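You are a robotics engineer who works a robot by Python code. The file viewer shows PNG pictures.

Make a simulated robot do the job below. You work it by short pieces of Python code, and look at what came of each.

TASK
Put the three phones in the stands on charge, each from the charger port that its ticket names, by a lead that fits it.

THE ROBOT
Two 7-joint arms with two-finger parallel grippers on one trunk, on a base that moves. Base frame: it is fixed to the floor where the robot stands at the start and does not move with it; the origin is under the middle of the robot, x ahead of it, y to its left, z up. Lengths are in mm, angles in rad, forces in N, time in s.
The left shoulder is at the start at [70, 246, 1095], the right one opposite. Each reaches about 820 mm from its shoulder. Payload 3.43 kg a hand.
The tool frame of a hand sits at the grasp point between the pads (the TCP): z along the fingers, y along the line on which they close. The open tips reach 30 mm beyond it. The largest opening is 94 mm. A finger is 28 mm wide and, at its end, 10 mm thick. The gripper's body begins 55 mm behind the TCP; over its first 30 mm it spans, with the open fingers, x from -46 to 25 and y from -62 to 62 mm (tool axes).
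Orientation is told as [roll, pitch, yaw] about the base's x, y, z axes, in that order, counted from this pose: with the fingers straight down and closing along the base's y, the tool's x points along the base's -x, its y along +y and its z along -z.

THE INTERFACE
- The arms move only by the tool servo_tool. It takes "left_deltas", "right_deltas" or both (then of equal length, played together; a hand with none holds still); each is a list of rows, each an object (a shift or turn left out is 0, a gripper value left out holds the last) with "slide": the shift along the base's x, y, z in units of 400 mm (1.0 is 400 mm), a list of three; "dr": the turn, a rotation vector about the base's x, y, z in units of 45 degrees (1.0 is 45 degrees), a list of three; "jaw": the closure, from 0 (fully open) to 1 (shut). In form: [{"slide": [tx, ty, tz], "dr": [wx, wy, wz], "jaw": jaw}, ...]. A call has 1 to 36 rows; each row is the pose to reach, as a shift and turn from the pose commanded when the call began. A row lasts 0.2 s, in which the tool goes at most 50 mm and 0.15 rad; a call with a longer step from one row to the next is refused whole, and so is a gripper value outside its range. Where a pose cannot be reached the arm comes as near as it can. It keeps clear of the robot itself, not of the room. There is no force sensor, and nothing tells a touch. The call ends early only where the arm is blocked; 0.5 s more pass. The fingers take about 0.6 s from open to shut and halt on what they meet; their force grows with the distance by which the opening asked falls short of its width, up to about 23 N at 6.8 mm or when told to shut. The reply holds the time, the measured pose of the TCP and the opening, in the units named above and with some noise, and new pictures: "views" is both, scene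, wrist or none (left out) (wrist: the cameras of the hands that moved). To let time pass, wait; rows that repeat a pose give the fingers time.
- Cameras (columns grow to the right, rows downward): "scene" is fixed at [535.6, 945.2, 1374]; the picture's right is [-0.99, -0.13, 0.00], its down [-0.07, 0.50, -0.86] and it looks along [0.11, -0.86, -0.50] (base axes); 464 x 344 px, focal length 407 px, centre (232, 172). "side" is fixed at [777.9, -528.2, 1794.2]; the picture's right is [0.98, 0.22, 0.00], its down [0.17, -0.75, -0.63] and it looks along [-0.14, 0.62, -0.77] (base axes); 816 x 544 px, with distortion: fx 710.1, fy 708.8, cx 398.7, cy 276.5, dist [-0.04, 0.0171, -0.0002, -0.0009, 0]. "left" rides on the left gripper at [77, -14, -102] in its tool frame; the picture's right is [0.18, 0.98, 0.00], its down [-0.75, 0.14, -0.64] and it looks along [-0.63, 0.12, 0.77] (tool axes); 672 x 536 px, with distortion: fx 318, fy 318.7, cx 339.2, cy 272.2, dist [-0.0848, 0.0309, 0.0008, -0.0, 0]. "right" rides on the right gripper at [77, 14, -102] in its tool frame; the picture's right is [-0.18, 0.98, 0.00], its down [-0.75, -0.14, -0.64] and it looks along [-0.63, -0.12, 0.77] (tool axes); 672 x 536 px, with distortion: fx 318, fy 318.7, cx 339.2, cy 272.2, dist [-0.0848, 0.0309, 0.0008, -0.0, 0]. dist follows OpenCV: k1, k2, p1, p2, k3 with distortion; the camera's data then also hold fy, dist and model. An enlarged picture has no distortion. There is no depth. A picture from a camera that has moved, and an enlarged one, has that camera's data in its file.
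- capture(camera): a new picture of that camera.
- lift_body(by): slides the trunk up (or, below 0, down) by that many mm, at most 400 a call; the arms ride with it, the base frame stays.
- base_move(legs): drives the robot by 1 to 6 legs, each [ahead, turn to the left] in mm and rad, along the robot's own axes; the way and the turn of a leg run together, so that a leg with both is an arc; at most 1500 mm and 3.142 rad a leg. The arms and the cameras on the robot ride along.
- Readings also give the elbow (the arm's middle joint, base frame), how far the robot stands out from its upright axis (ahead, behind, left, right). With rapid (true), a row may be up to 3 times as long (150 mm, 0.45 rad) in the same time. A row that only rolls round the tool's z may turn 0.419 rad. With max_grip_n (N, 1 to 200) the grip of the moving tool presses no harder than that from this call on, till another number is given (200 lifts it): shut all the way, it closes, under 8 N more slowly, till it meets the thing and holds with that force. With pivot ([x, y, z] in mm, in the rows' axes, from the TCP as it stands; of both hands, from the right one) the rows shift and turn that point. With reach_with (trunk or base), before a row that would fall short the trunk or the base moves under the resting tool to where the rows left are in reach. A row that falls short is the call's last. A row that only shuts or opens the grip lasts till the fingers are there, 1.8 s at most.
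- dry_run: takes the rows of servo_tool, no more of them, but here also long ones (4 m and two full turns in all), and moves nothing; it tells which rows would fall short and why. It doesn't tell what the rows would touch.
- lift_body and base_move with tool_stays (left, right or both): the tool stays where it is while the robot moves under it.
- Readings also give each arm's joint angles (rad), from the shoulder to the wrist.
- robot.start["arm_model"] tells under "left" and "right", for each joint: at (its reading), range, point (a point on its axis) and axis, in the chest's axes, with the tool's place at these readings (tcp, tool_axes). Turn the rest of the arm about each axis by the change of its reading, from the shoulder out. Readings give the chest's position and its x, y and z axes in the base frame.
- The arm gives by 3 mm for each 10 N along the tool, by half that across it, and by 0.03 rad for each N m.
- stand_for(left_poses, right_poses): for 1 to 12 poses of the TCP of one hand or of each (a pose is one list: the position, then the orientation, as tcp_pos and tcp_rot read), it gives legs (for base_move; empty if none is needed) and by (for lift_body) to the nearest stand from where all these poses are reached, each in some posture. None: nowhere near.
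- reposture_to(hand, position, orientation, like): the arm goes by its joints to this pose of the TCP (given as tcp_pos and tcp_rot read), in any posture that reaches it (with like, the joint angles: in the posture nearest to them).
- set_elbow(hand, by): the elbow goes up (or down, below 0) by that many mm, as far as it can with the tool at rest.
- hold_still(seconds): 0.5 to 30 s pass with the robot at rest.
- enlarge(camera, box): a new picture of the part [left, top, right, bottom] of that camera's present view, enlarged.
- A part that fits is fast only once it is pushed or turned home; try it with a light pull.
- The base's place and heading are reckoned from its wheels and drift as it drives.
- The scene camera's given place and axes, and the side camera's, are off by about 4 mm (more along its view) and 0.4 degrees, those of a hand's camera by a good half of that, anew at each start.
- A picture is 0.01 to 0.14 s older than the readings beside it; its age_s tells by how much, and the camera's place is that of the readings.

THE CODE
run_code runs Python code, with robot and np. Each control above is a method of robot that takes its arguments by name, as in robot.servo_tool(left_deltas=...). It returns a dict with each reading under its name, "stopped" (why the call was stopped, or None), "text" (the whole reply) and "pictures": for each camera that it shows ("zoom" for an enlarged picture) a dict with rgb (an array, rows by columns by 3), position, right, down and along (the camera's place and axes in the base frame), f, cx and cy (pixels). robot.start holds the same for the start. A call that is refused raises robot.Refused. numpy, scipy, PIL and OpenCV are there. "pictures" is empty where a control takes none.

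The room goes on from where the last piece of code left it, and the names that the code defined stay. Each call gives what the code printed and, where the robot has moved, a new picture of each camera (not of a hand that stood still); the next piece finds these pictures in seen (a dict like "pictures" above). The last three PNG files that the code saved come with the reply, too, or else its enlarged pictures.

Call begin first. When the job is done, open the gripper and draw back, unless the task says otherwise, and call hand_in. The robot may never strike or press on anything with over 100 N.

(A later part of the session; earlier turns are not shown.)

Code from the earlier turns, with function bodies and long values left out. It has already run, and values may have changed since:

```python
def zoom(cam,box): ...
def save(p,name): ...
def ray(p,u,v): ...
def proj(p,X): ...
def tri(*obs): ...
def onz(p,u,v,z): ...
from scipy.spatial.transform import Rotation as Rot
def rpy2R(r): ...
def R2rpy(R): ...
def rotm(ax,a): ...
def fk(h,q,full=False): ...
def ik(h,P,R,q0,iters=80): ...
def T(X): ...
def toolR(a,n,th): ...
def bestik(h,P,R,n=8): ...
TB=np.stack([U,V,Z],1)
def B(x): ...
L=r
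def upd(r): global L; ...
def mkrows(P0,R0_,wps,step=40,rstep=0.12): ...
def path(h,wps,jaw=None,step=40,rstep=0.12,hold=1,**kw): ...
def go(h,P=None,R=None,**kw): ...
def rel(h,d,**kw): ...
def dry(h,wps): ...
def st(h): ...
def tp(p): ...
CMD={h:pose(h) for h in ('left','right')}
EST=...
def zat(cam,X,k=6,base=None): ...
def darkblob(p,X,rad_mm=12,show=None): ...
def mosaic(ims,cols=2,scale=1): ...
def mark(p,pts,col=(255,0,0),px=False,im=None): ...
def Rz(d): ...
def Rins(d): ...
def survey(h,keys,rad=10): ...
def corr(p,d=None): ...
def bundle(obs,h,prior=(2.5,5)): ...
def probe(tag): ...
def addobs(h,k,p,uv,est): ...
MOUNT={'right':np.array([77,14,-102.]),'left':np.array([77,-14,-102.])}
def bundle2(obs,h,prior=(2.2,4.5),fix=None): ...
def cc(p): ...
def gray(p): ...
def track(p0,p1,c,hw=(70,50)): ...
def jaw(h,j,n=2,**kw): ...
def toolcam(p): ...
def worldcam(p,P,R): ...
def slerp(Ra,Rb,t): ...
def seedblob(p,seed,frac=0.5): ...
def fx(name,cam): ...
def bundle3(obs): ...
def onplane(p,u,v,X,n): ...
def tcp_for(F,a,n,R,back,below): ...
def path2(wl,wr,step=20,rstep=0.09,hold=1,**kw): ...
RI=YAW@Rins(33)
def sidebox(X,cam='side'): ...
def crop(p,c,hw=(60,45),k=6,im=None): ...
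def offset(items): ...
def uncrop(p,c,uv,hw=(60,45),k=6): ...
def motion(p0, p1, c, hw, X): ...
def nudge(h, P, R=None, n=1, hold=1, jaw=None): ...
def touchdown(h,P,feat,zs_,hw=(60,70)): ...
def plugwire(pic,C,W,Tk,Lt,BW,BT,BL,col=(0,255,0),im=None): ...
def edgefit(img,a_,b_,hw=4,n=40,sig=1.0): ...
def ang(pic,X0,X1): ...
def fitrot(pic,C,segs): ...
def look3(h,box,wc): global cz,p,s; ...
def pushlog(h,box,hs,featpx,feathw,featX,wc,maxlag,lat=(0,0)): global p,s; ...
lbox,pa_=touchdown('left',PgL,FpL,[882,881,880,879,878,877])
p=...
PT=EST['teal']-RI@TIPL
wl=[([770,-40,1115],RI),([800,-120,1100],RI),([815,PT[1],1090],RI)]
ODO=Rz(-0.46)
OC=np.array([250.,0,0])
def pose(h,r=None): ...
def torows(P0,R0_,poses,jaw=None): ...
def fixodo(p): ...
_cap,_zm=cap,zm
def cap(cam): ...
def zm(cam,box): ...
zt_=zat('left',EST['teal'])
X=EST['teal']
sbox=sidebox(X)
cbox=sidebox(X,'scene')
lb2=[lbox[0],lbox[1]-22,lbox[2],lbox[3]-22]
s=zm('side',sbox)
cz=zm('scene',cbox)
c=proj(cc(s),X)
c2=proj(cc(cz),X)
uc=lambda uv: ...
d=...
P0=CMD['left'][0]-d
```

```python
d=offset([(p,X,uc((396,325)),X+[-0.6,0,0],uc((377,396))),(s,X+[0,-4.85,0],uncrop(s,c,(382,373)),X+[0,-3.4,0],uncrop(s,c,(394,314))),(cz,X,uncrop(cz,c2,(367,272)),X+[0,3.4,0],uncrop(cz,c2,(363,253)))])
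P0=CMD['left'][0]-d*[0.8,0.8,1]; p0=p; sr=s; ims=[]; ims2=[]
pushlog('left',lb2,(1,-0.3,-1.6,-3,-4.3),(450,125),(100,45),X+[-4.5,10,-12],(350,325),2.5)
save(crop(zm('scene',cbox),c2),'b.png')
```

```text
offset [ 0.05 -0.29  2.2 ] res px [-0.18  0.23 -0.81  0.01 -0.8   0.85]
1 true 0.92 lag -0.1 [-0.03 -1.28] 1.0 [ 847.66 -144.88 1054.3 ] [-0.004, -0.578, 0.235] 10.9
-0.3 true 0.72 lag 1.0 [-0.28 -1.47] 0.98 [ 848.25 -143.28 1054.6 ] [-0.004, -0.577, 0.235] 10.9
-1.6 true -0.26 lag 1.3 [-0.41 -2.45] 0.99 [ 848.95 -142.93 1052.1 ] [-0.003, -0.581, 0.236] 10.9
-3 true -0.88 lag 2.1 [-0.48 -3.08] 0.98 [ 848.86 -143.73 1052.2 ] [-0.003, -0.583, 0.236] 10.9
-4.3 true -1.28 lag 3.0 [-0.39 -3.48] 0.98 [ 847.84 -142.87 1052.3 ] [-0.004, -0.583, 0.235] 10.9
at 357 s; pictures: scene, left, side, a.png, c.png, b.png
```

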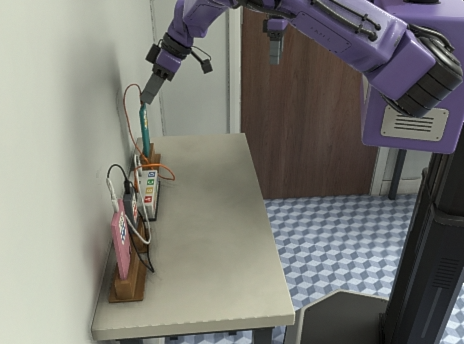

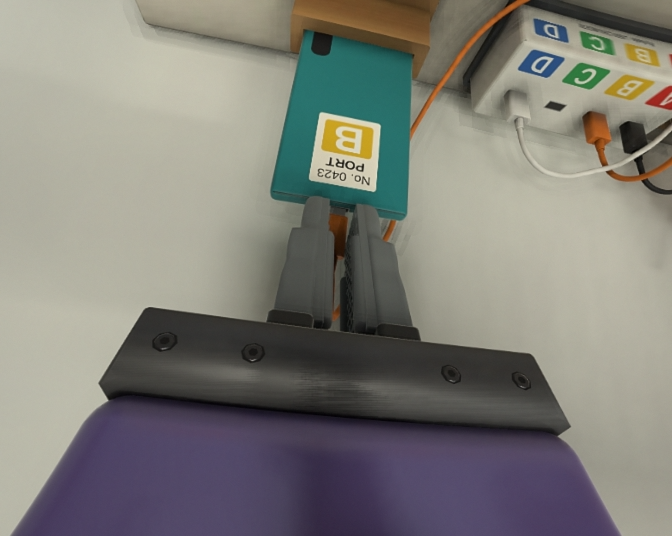

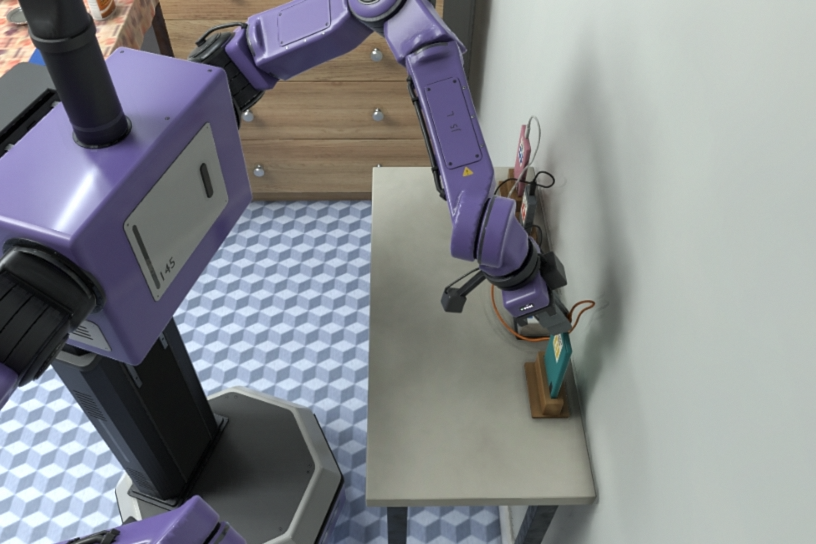

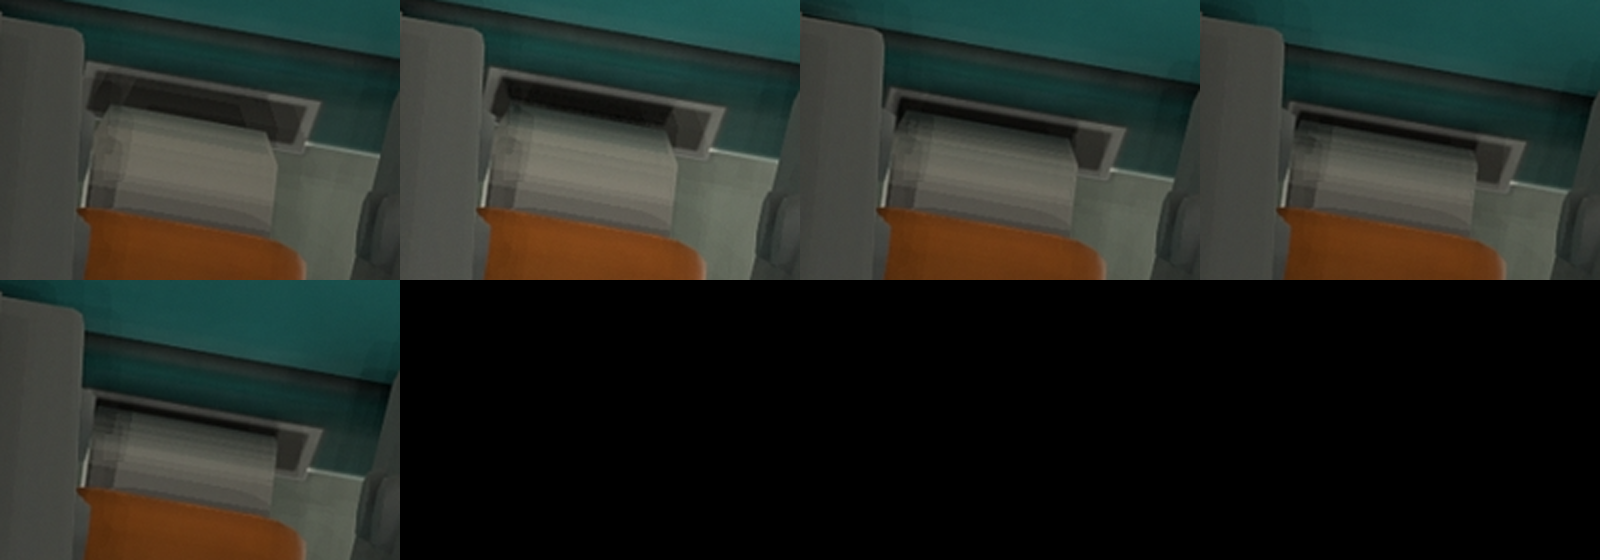

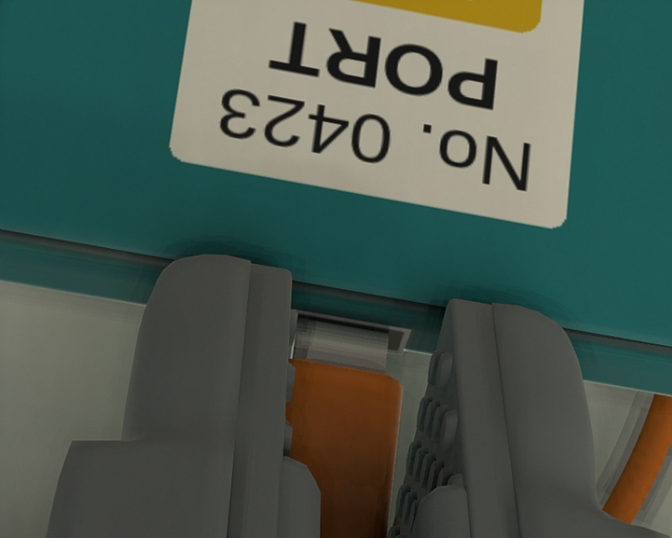

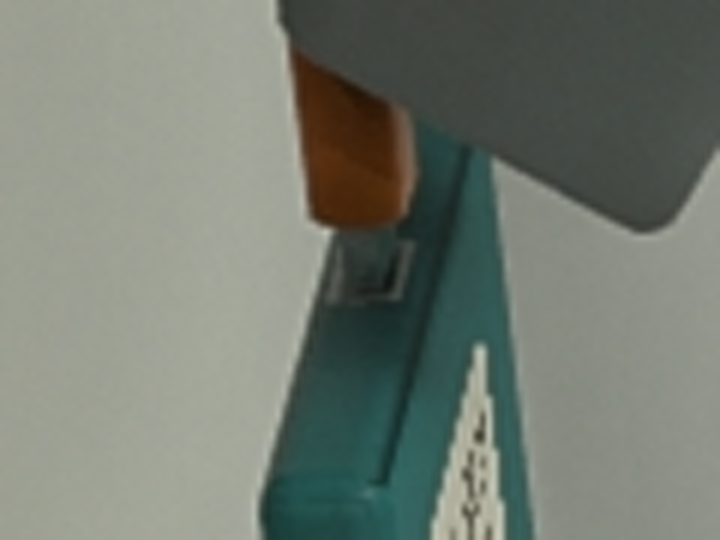

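```python
ims=[]; ims2=[]
pushlog('left',lb2,(-5.5,-7,-8.5,-9.7,-11,-12.2,-13.2),(450,125),(100,45),X+[-4.5,10,-12],(350,350),6.8,lat=(-0.2,0.8))
save(crop(zm('scene',cbox),c2),'b.png')
```

```text
-5.5 true -1.57 lag 3.9 [-0.32 -3.76] 0.97 [ 847.93 -142.48 1050.  ] [-0.005, -0.585, 0.235] 10.9
-7 true -2.32 lag 4.7 [-0.15 -4.51] 0.96 [ 847.63 -141.17 1050.  ] [-0.005, -0.586, 0.235] 10.9
-8.5 true -2.92 lag 5.6 [-0.03 -5.12] 0.95 [ 847.61 -142.51 1049.  ] [-0.008, -0.589, 0.235] 10.9
-9.7 true -3.45 lag 6.3 [ 0.06 -5.65] 0.94 [ 848.33 -141.65 1049.8 ] [-0.008, -0.591, 0.235] 10.9
-11 true -6.68 lag 4.3 [ 0.41 -8.87] 0.91 [ 848.3  -140.92 1045.3 ] [-0.005, -0.587, 0.235] 10.9
-12.2 true -6.72 lag 5.5 [ 0.41 -8.92] 0.91 [ 847.44 -141.95 1045.8 ] [-0.005, -0.59, 0.237] 10.9
-13.2 true -6.73 lag 6.5 [ 0.41 -8.93] 0.91 [ 847.46 -141.85 1045.7 ] [-0.005, -0.591, 0.236] 10.9
at 361 s; pictures: scene, left, side, a.png, c.png, b.png
```

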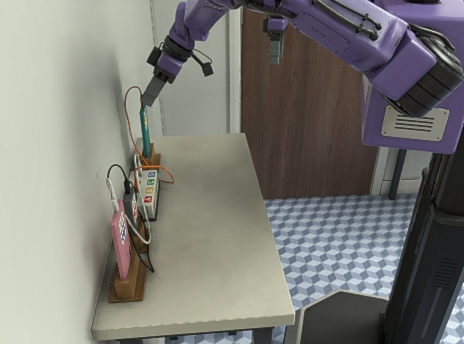

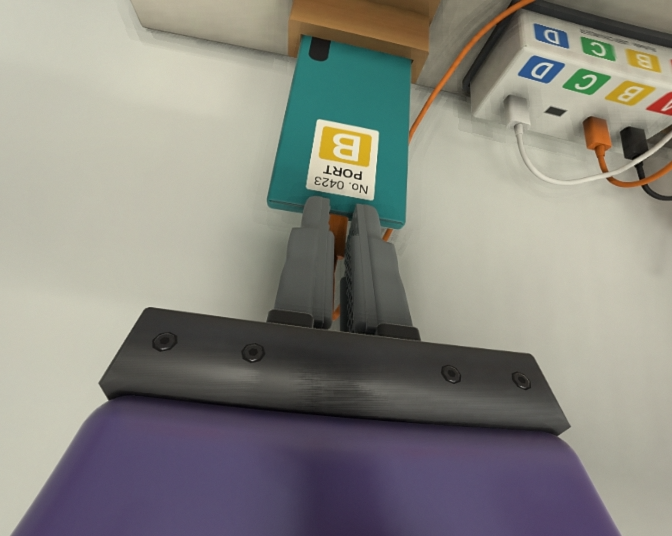

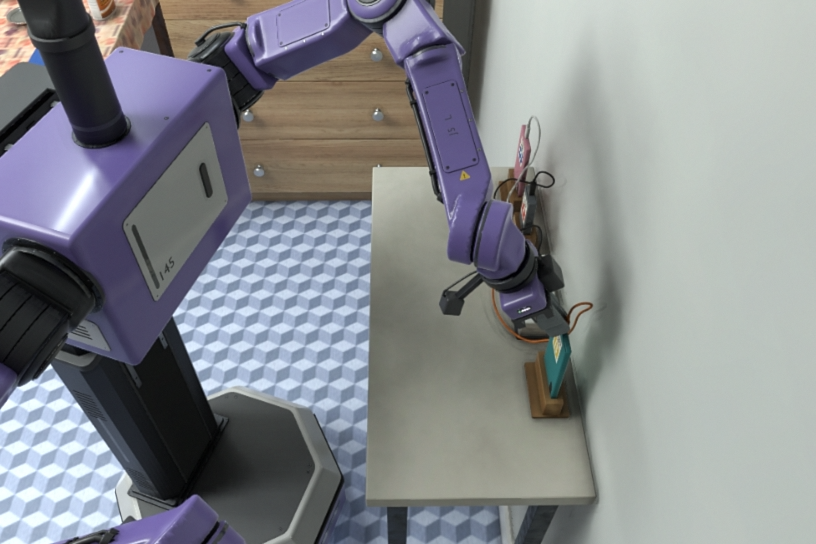

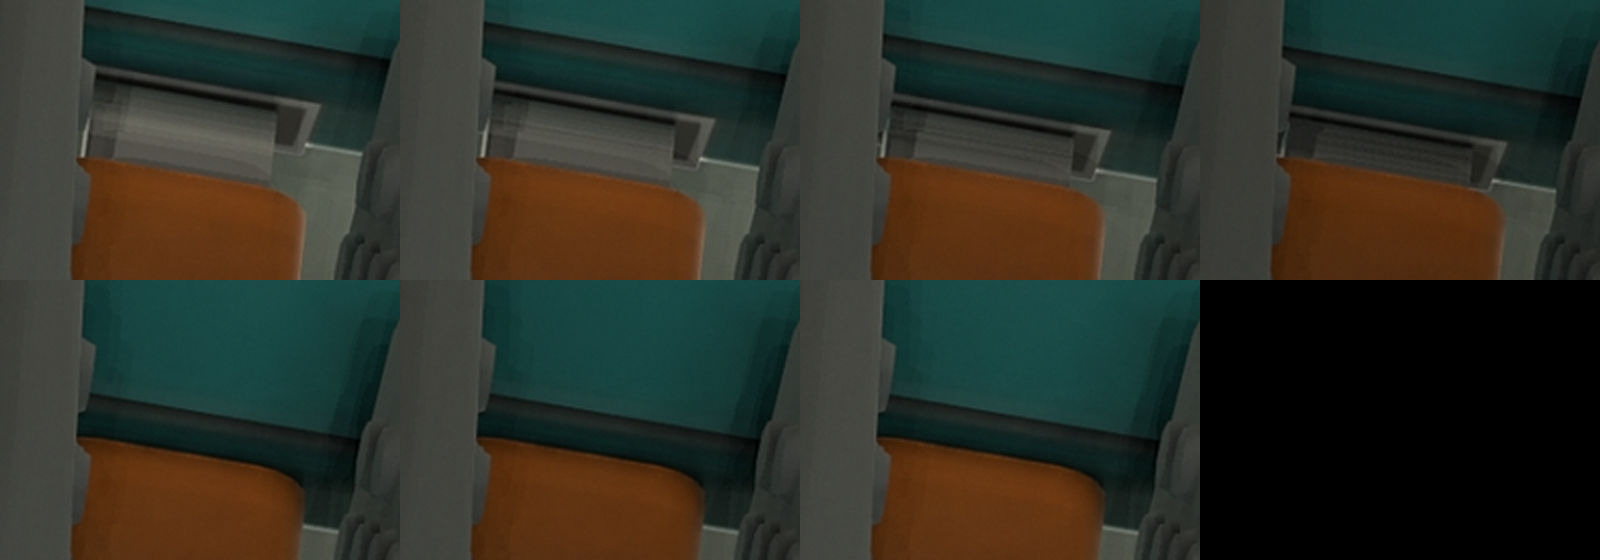

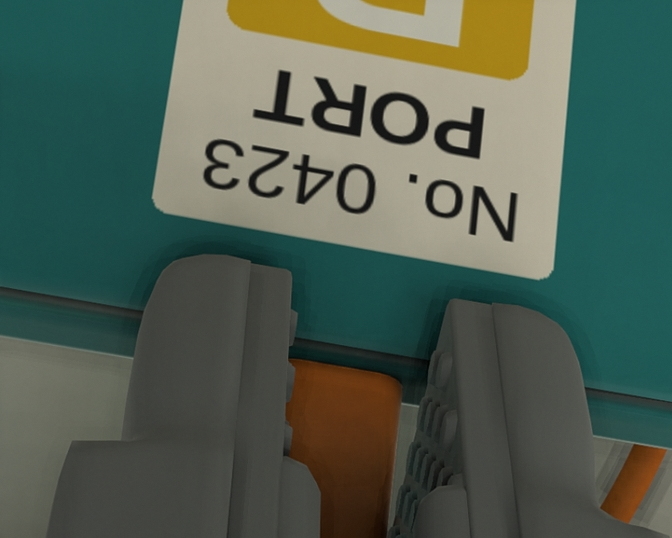

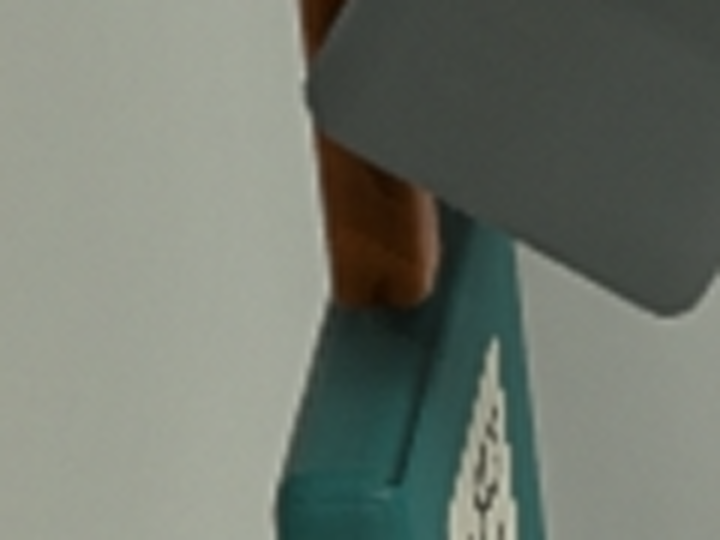

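```python
for hgt in (-10,-7.5,-5.5,-4.3,-7):
    nudge('left',P0+[0,0.5,hgt]); p=zm('left',lb2); s=zm('side',sbox)
    m,sc=motion(p0,p,(450,125),(100,45),X+[-4.5,10,-12]); dep=d[2]+m[1]
    print(hgt,'true',round(dep,2),round(sc,2),pose('left')[0],L['left_tcp_rot'],'phone',track(sr,s,(355,400),(25,50)))
jaw('left',0.72,4); print(L['left_finger_gap'])
P,R=CMD['left']
path('left',[(P-15*R[:,2],R),(P-40*R[:,2]+[-25,0,0],RI)],step=8)
upd(robot.hold_still(seconds=0.5))
save(zat('left',X+[0,0,10],k=5),'a.png'); s=zm('side',sbox); save(mark(cc(s),[X]),'b.png')
```

```text
-10 true -6.74 0.91 [ 848.7  -142.25 1046.  ] [-0.005, -0.587, 0.235] phone [-3.27 -0.93  0.96]
-7.5 true -6.78 0.91 [ 848.2  -142.65 1046.4 ] [-0.004, -0.577, 0.235] phone [-2.05 -0.55  0.99]
-5.5 true -6.76 0.91 [ 848.49 -142.72 1046.5 ] [-0.001, -0.574, 0.233] phone [-0.37 -0.11  0.97]
-4.3 true -6.75 0.9 [ 849.12 -143.08 1047.3 ] [-0.003, -0.574, 0.235] phone [ 1.65 -1.72  0.97]
-7 true -6.74 0.91 [ 850.25 -141.8  1046.8 ] [-0.003, -0.576, 0.237] phone [1.92 1.35 0.99]
26.0
at 367 s; pictures: scene, left, side, a.png, b.png
```

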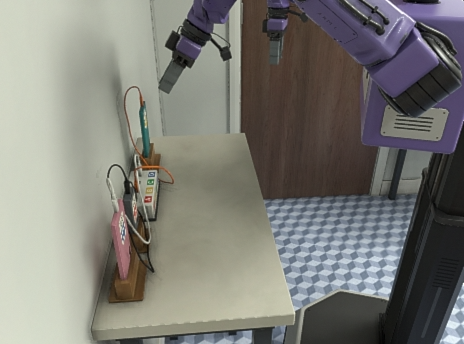

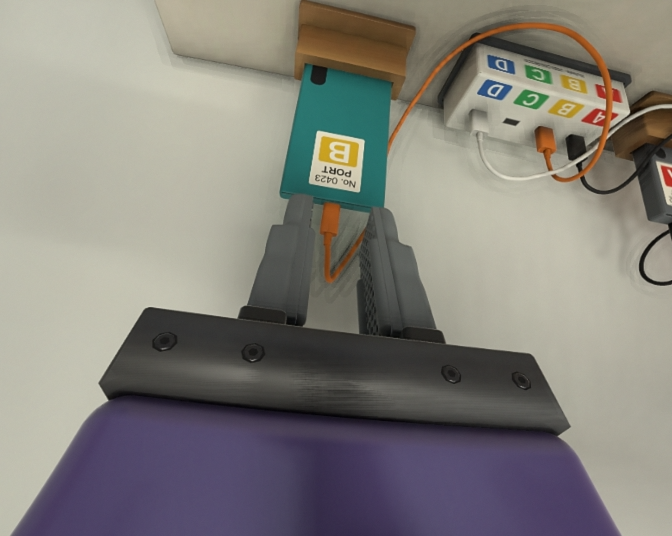

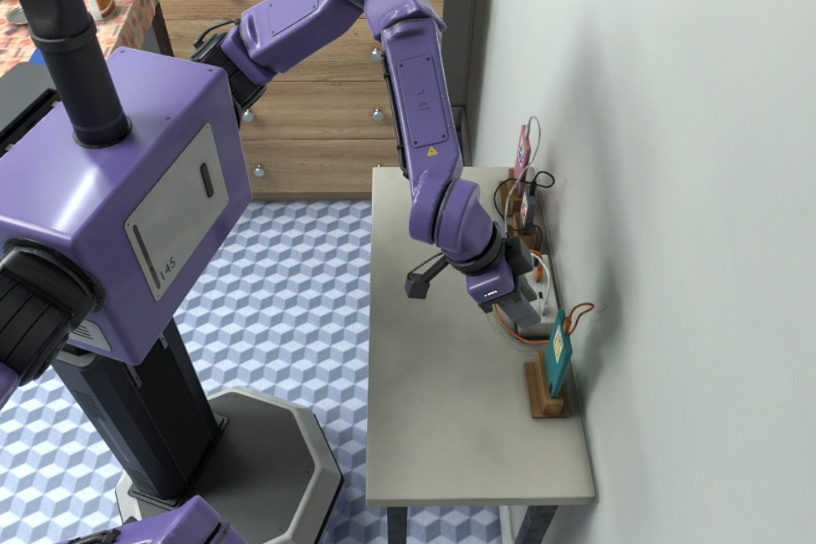

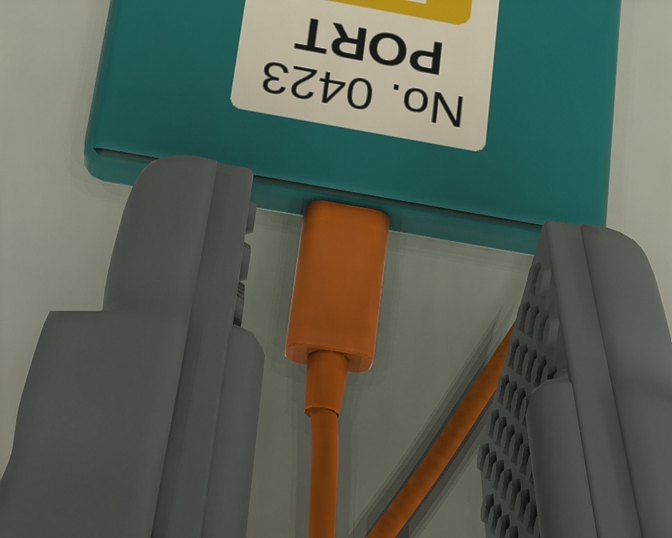

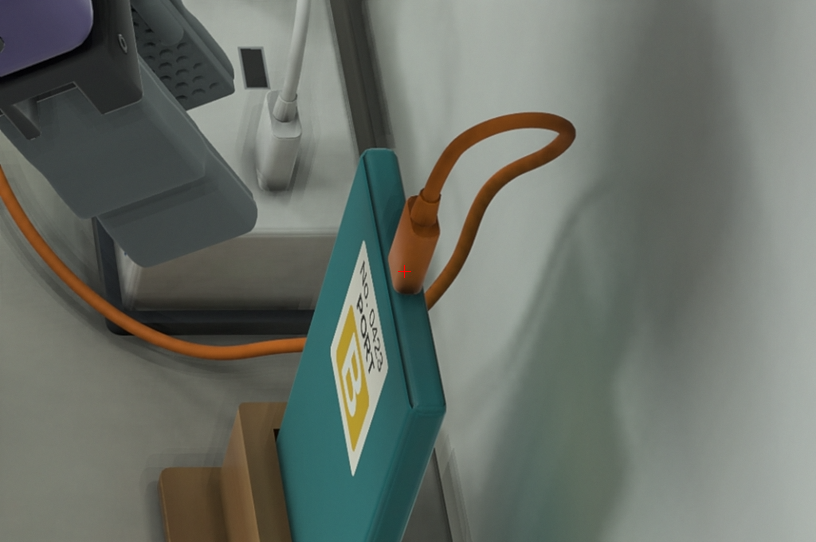

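```python
wl=[([760,-100,1100],RI),([720,20,1090],RI)]
print(dry('left',wl)); path('left',wl,step=25,jaw=0.0); jaw('right',0.0,3)
upd(robot.hold_still(seconds=5)); b=cap('left')
ims=[zat('left',EST[k]+[0,0,10],base=b) for k in ('A','B','D','grey','pink','teal')]
save(mosaic(ims,cols=3,scale=0.75),'a.png'); save(zm('side',[440,100,680,430]),'b.png'); save(zm('scene',[70,80,270,320]),'c.png')
print(L['left_finger_gap'],L['right_finger_gap'])
```

```text
every row is in reach
94.2 94.0
at 376 s; pictures: scene, right, left, side, a.png, b.png, c.png
```

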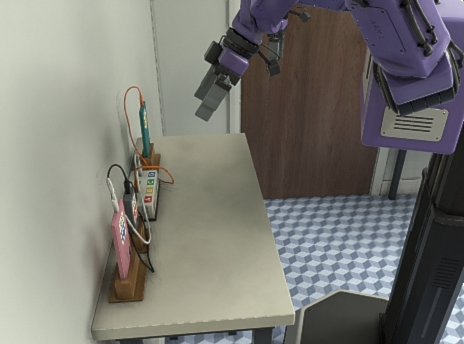

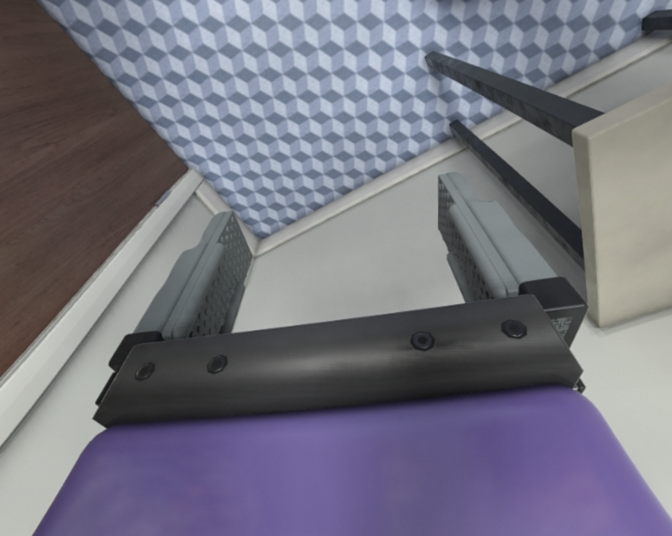

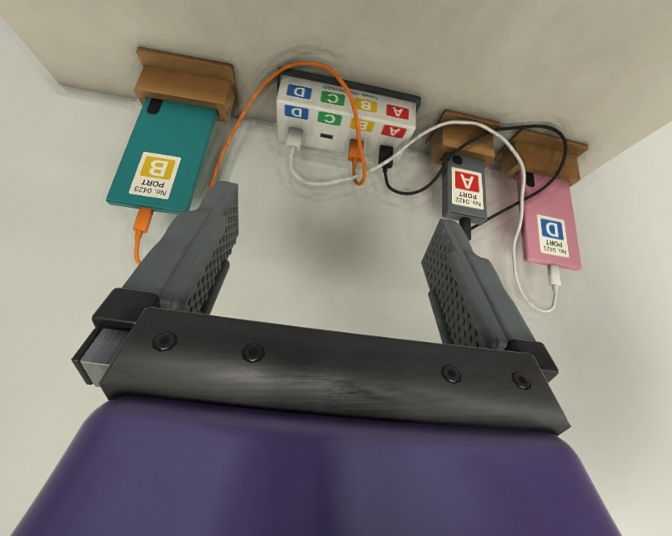

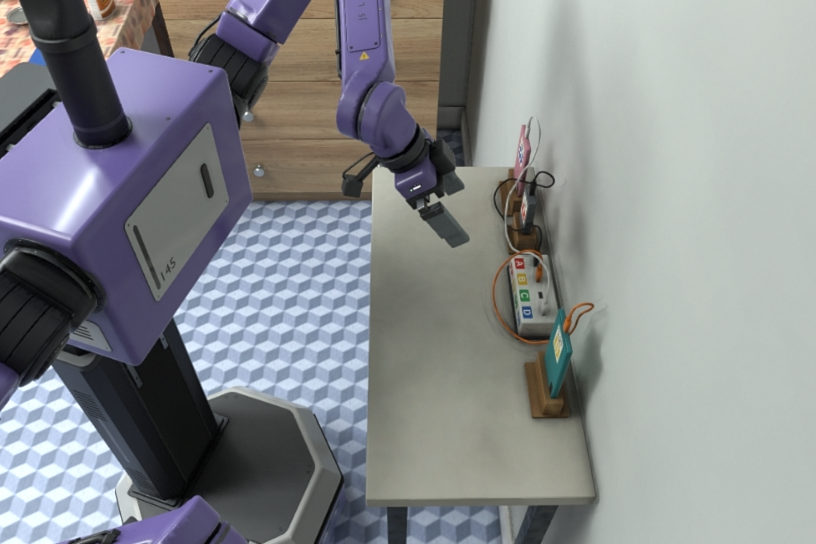

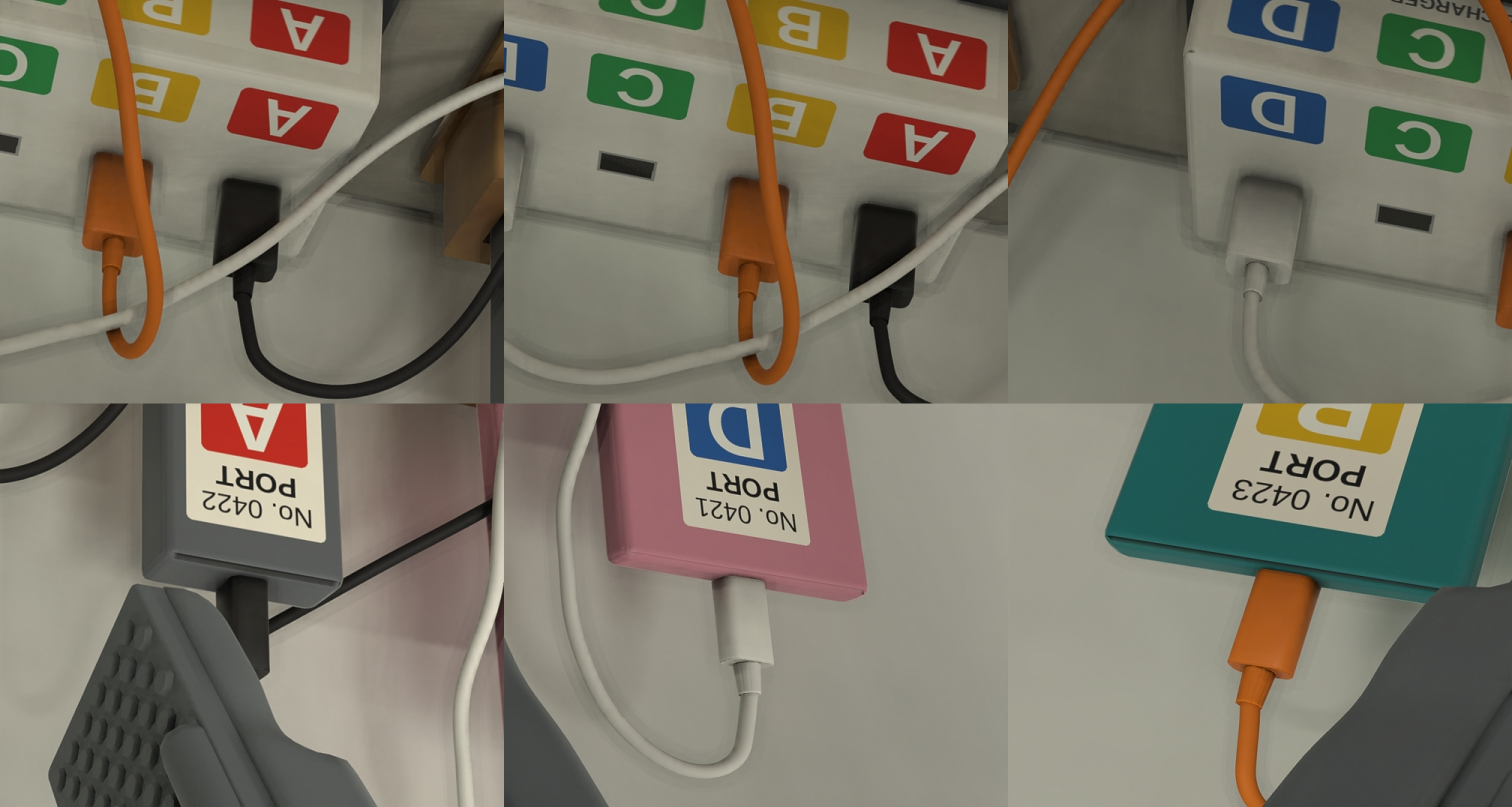

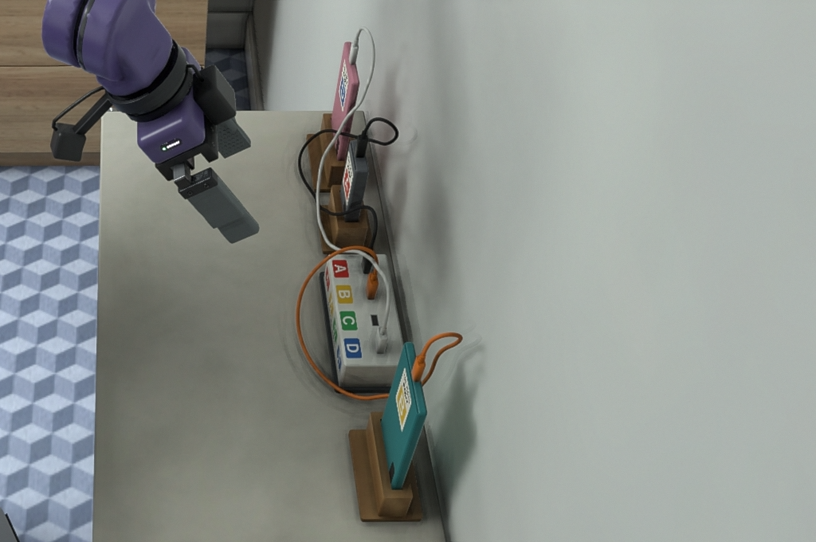

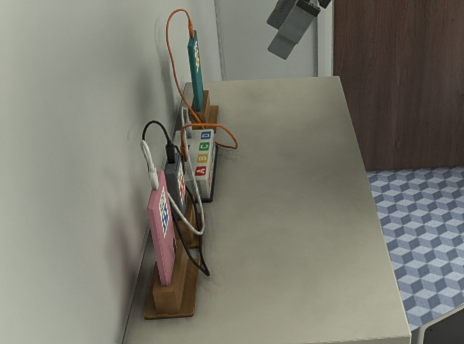

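```python
from PIL import Image
r = robot.capture(camera="side")
p = list(r["pictures"].values())[0]
Image.fromarray(np.asarray(p["rgb"]).astype("uint8")).save("final_side.png")
r2 = robot.capture(camera="scene")
p2 = list(r2["pictures"].values())[0]
Image.fromarray(np.asarray(p2["rgb"]).astype("uint8")).save("final_scene.png")
r3 = robot.capture(camera="left")
p3 = list(r3["pictures"].values())[0]
Image.fromarray(np.asarray(p3["rgb"]).astype("uint8")).save("final_left.png")
print(r3["text"][:1500])
```

```text
taken
at 376 s; pictures: final_side.png, final_scene.png, final_left.png
```

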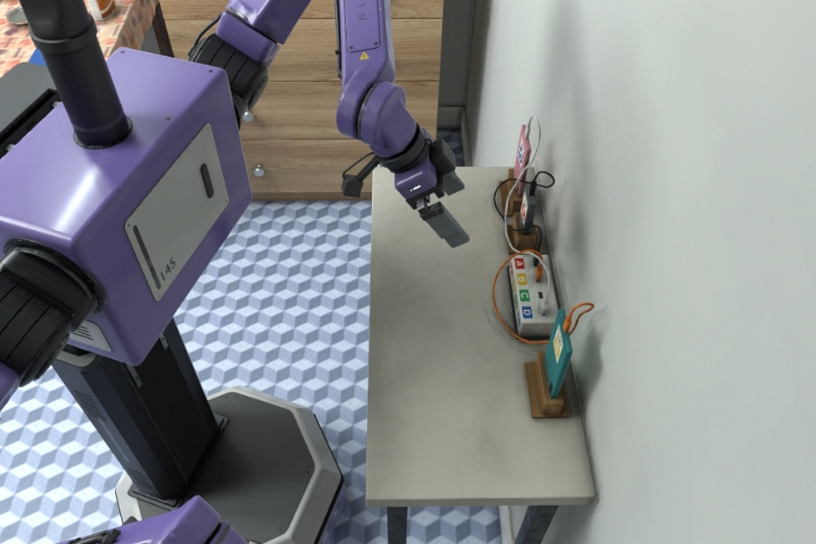

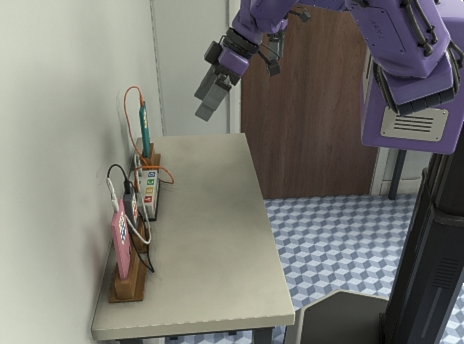

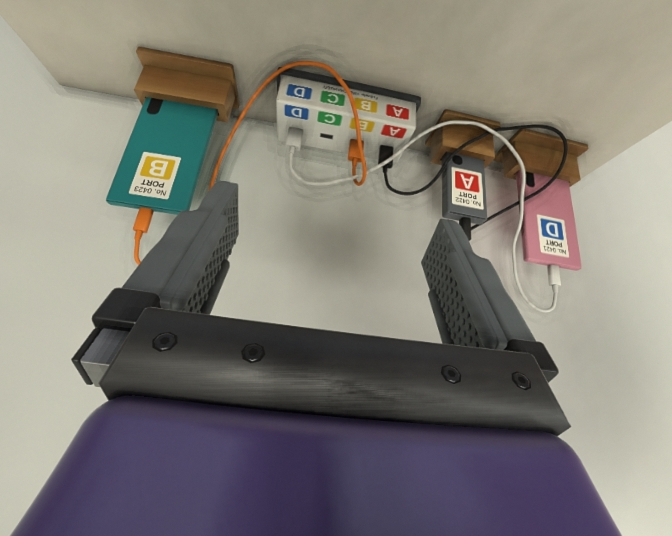

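Request:
hand_in()

```text
Handed in.
```

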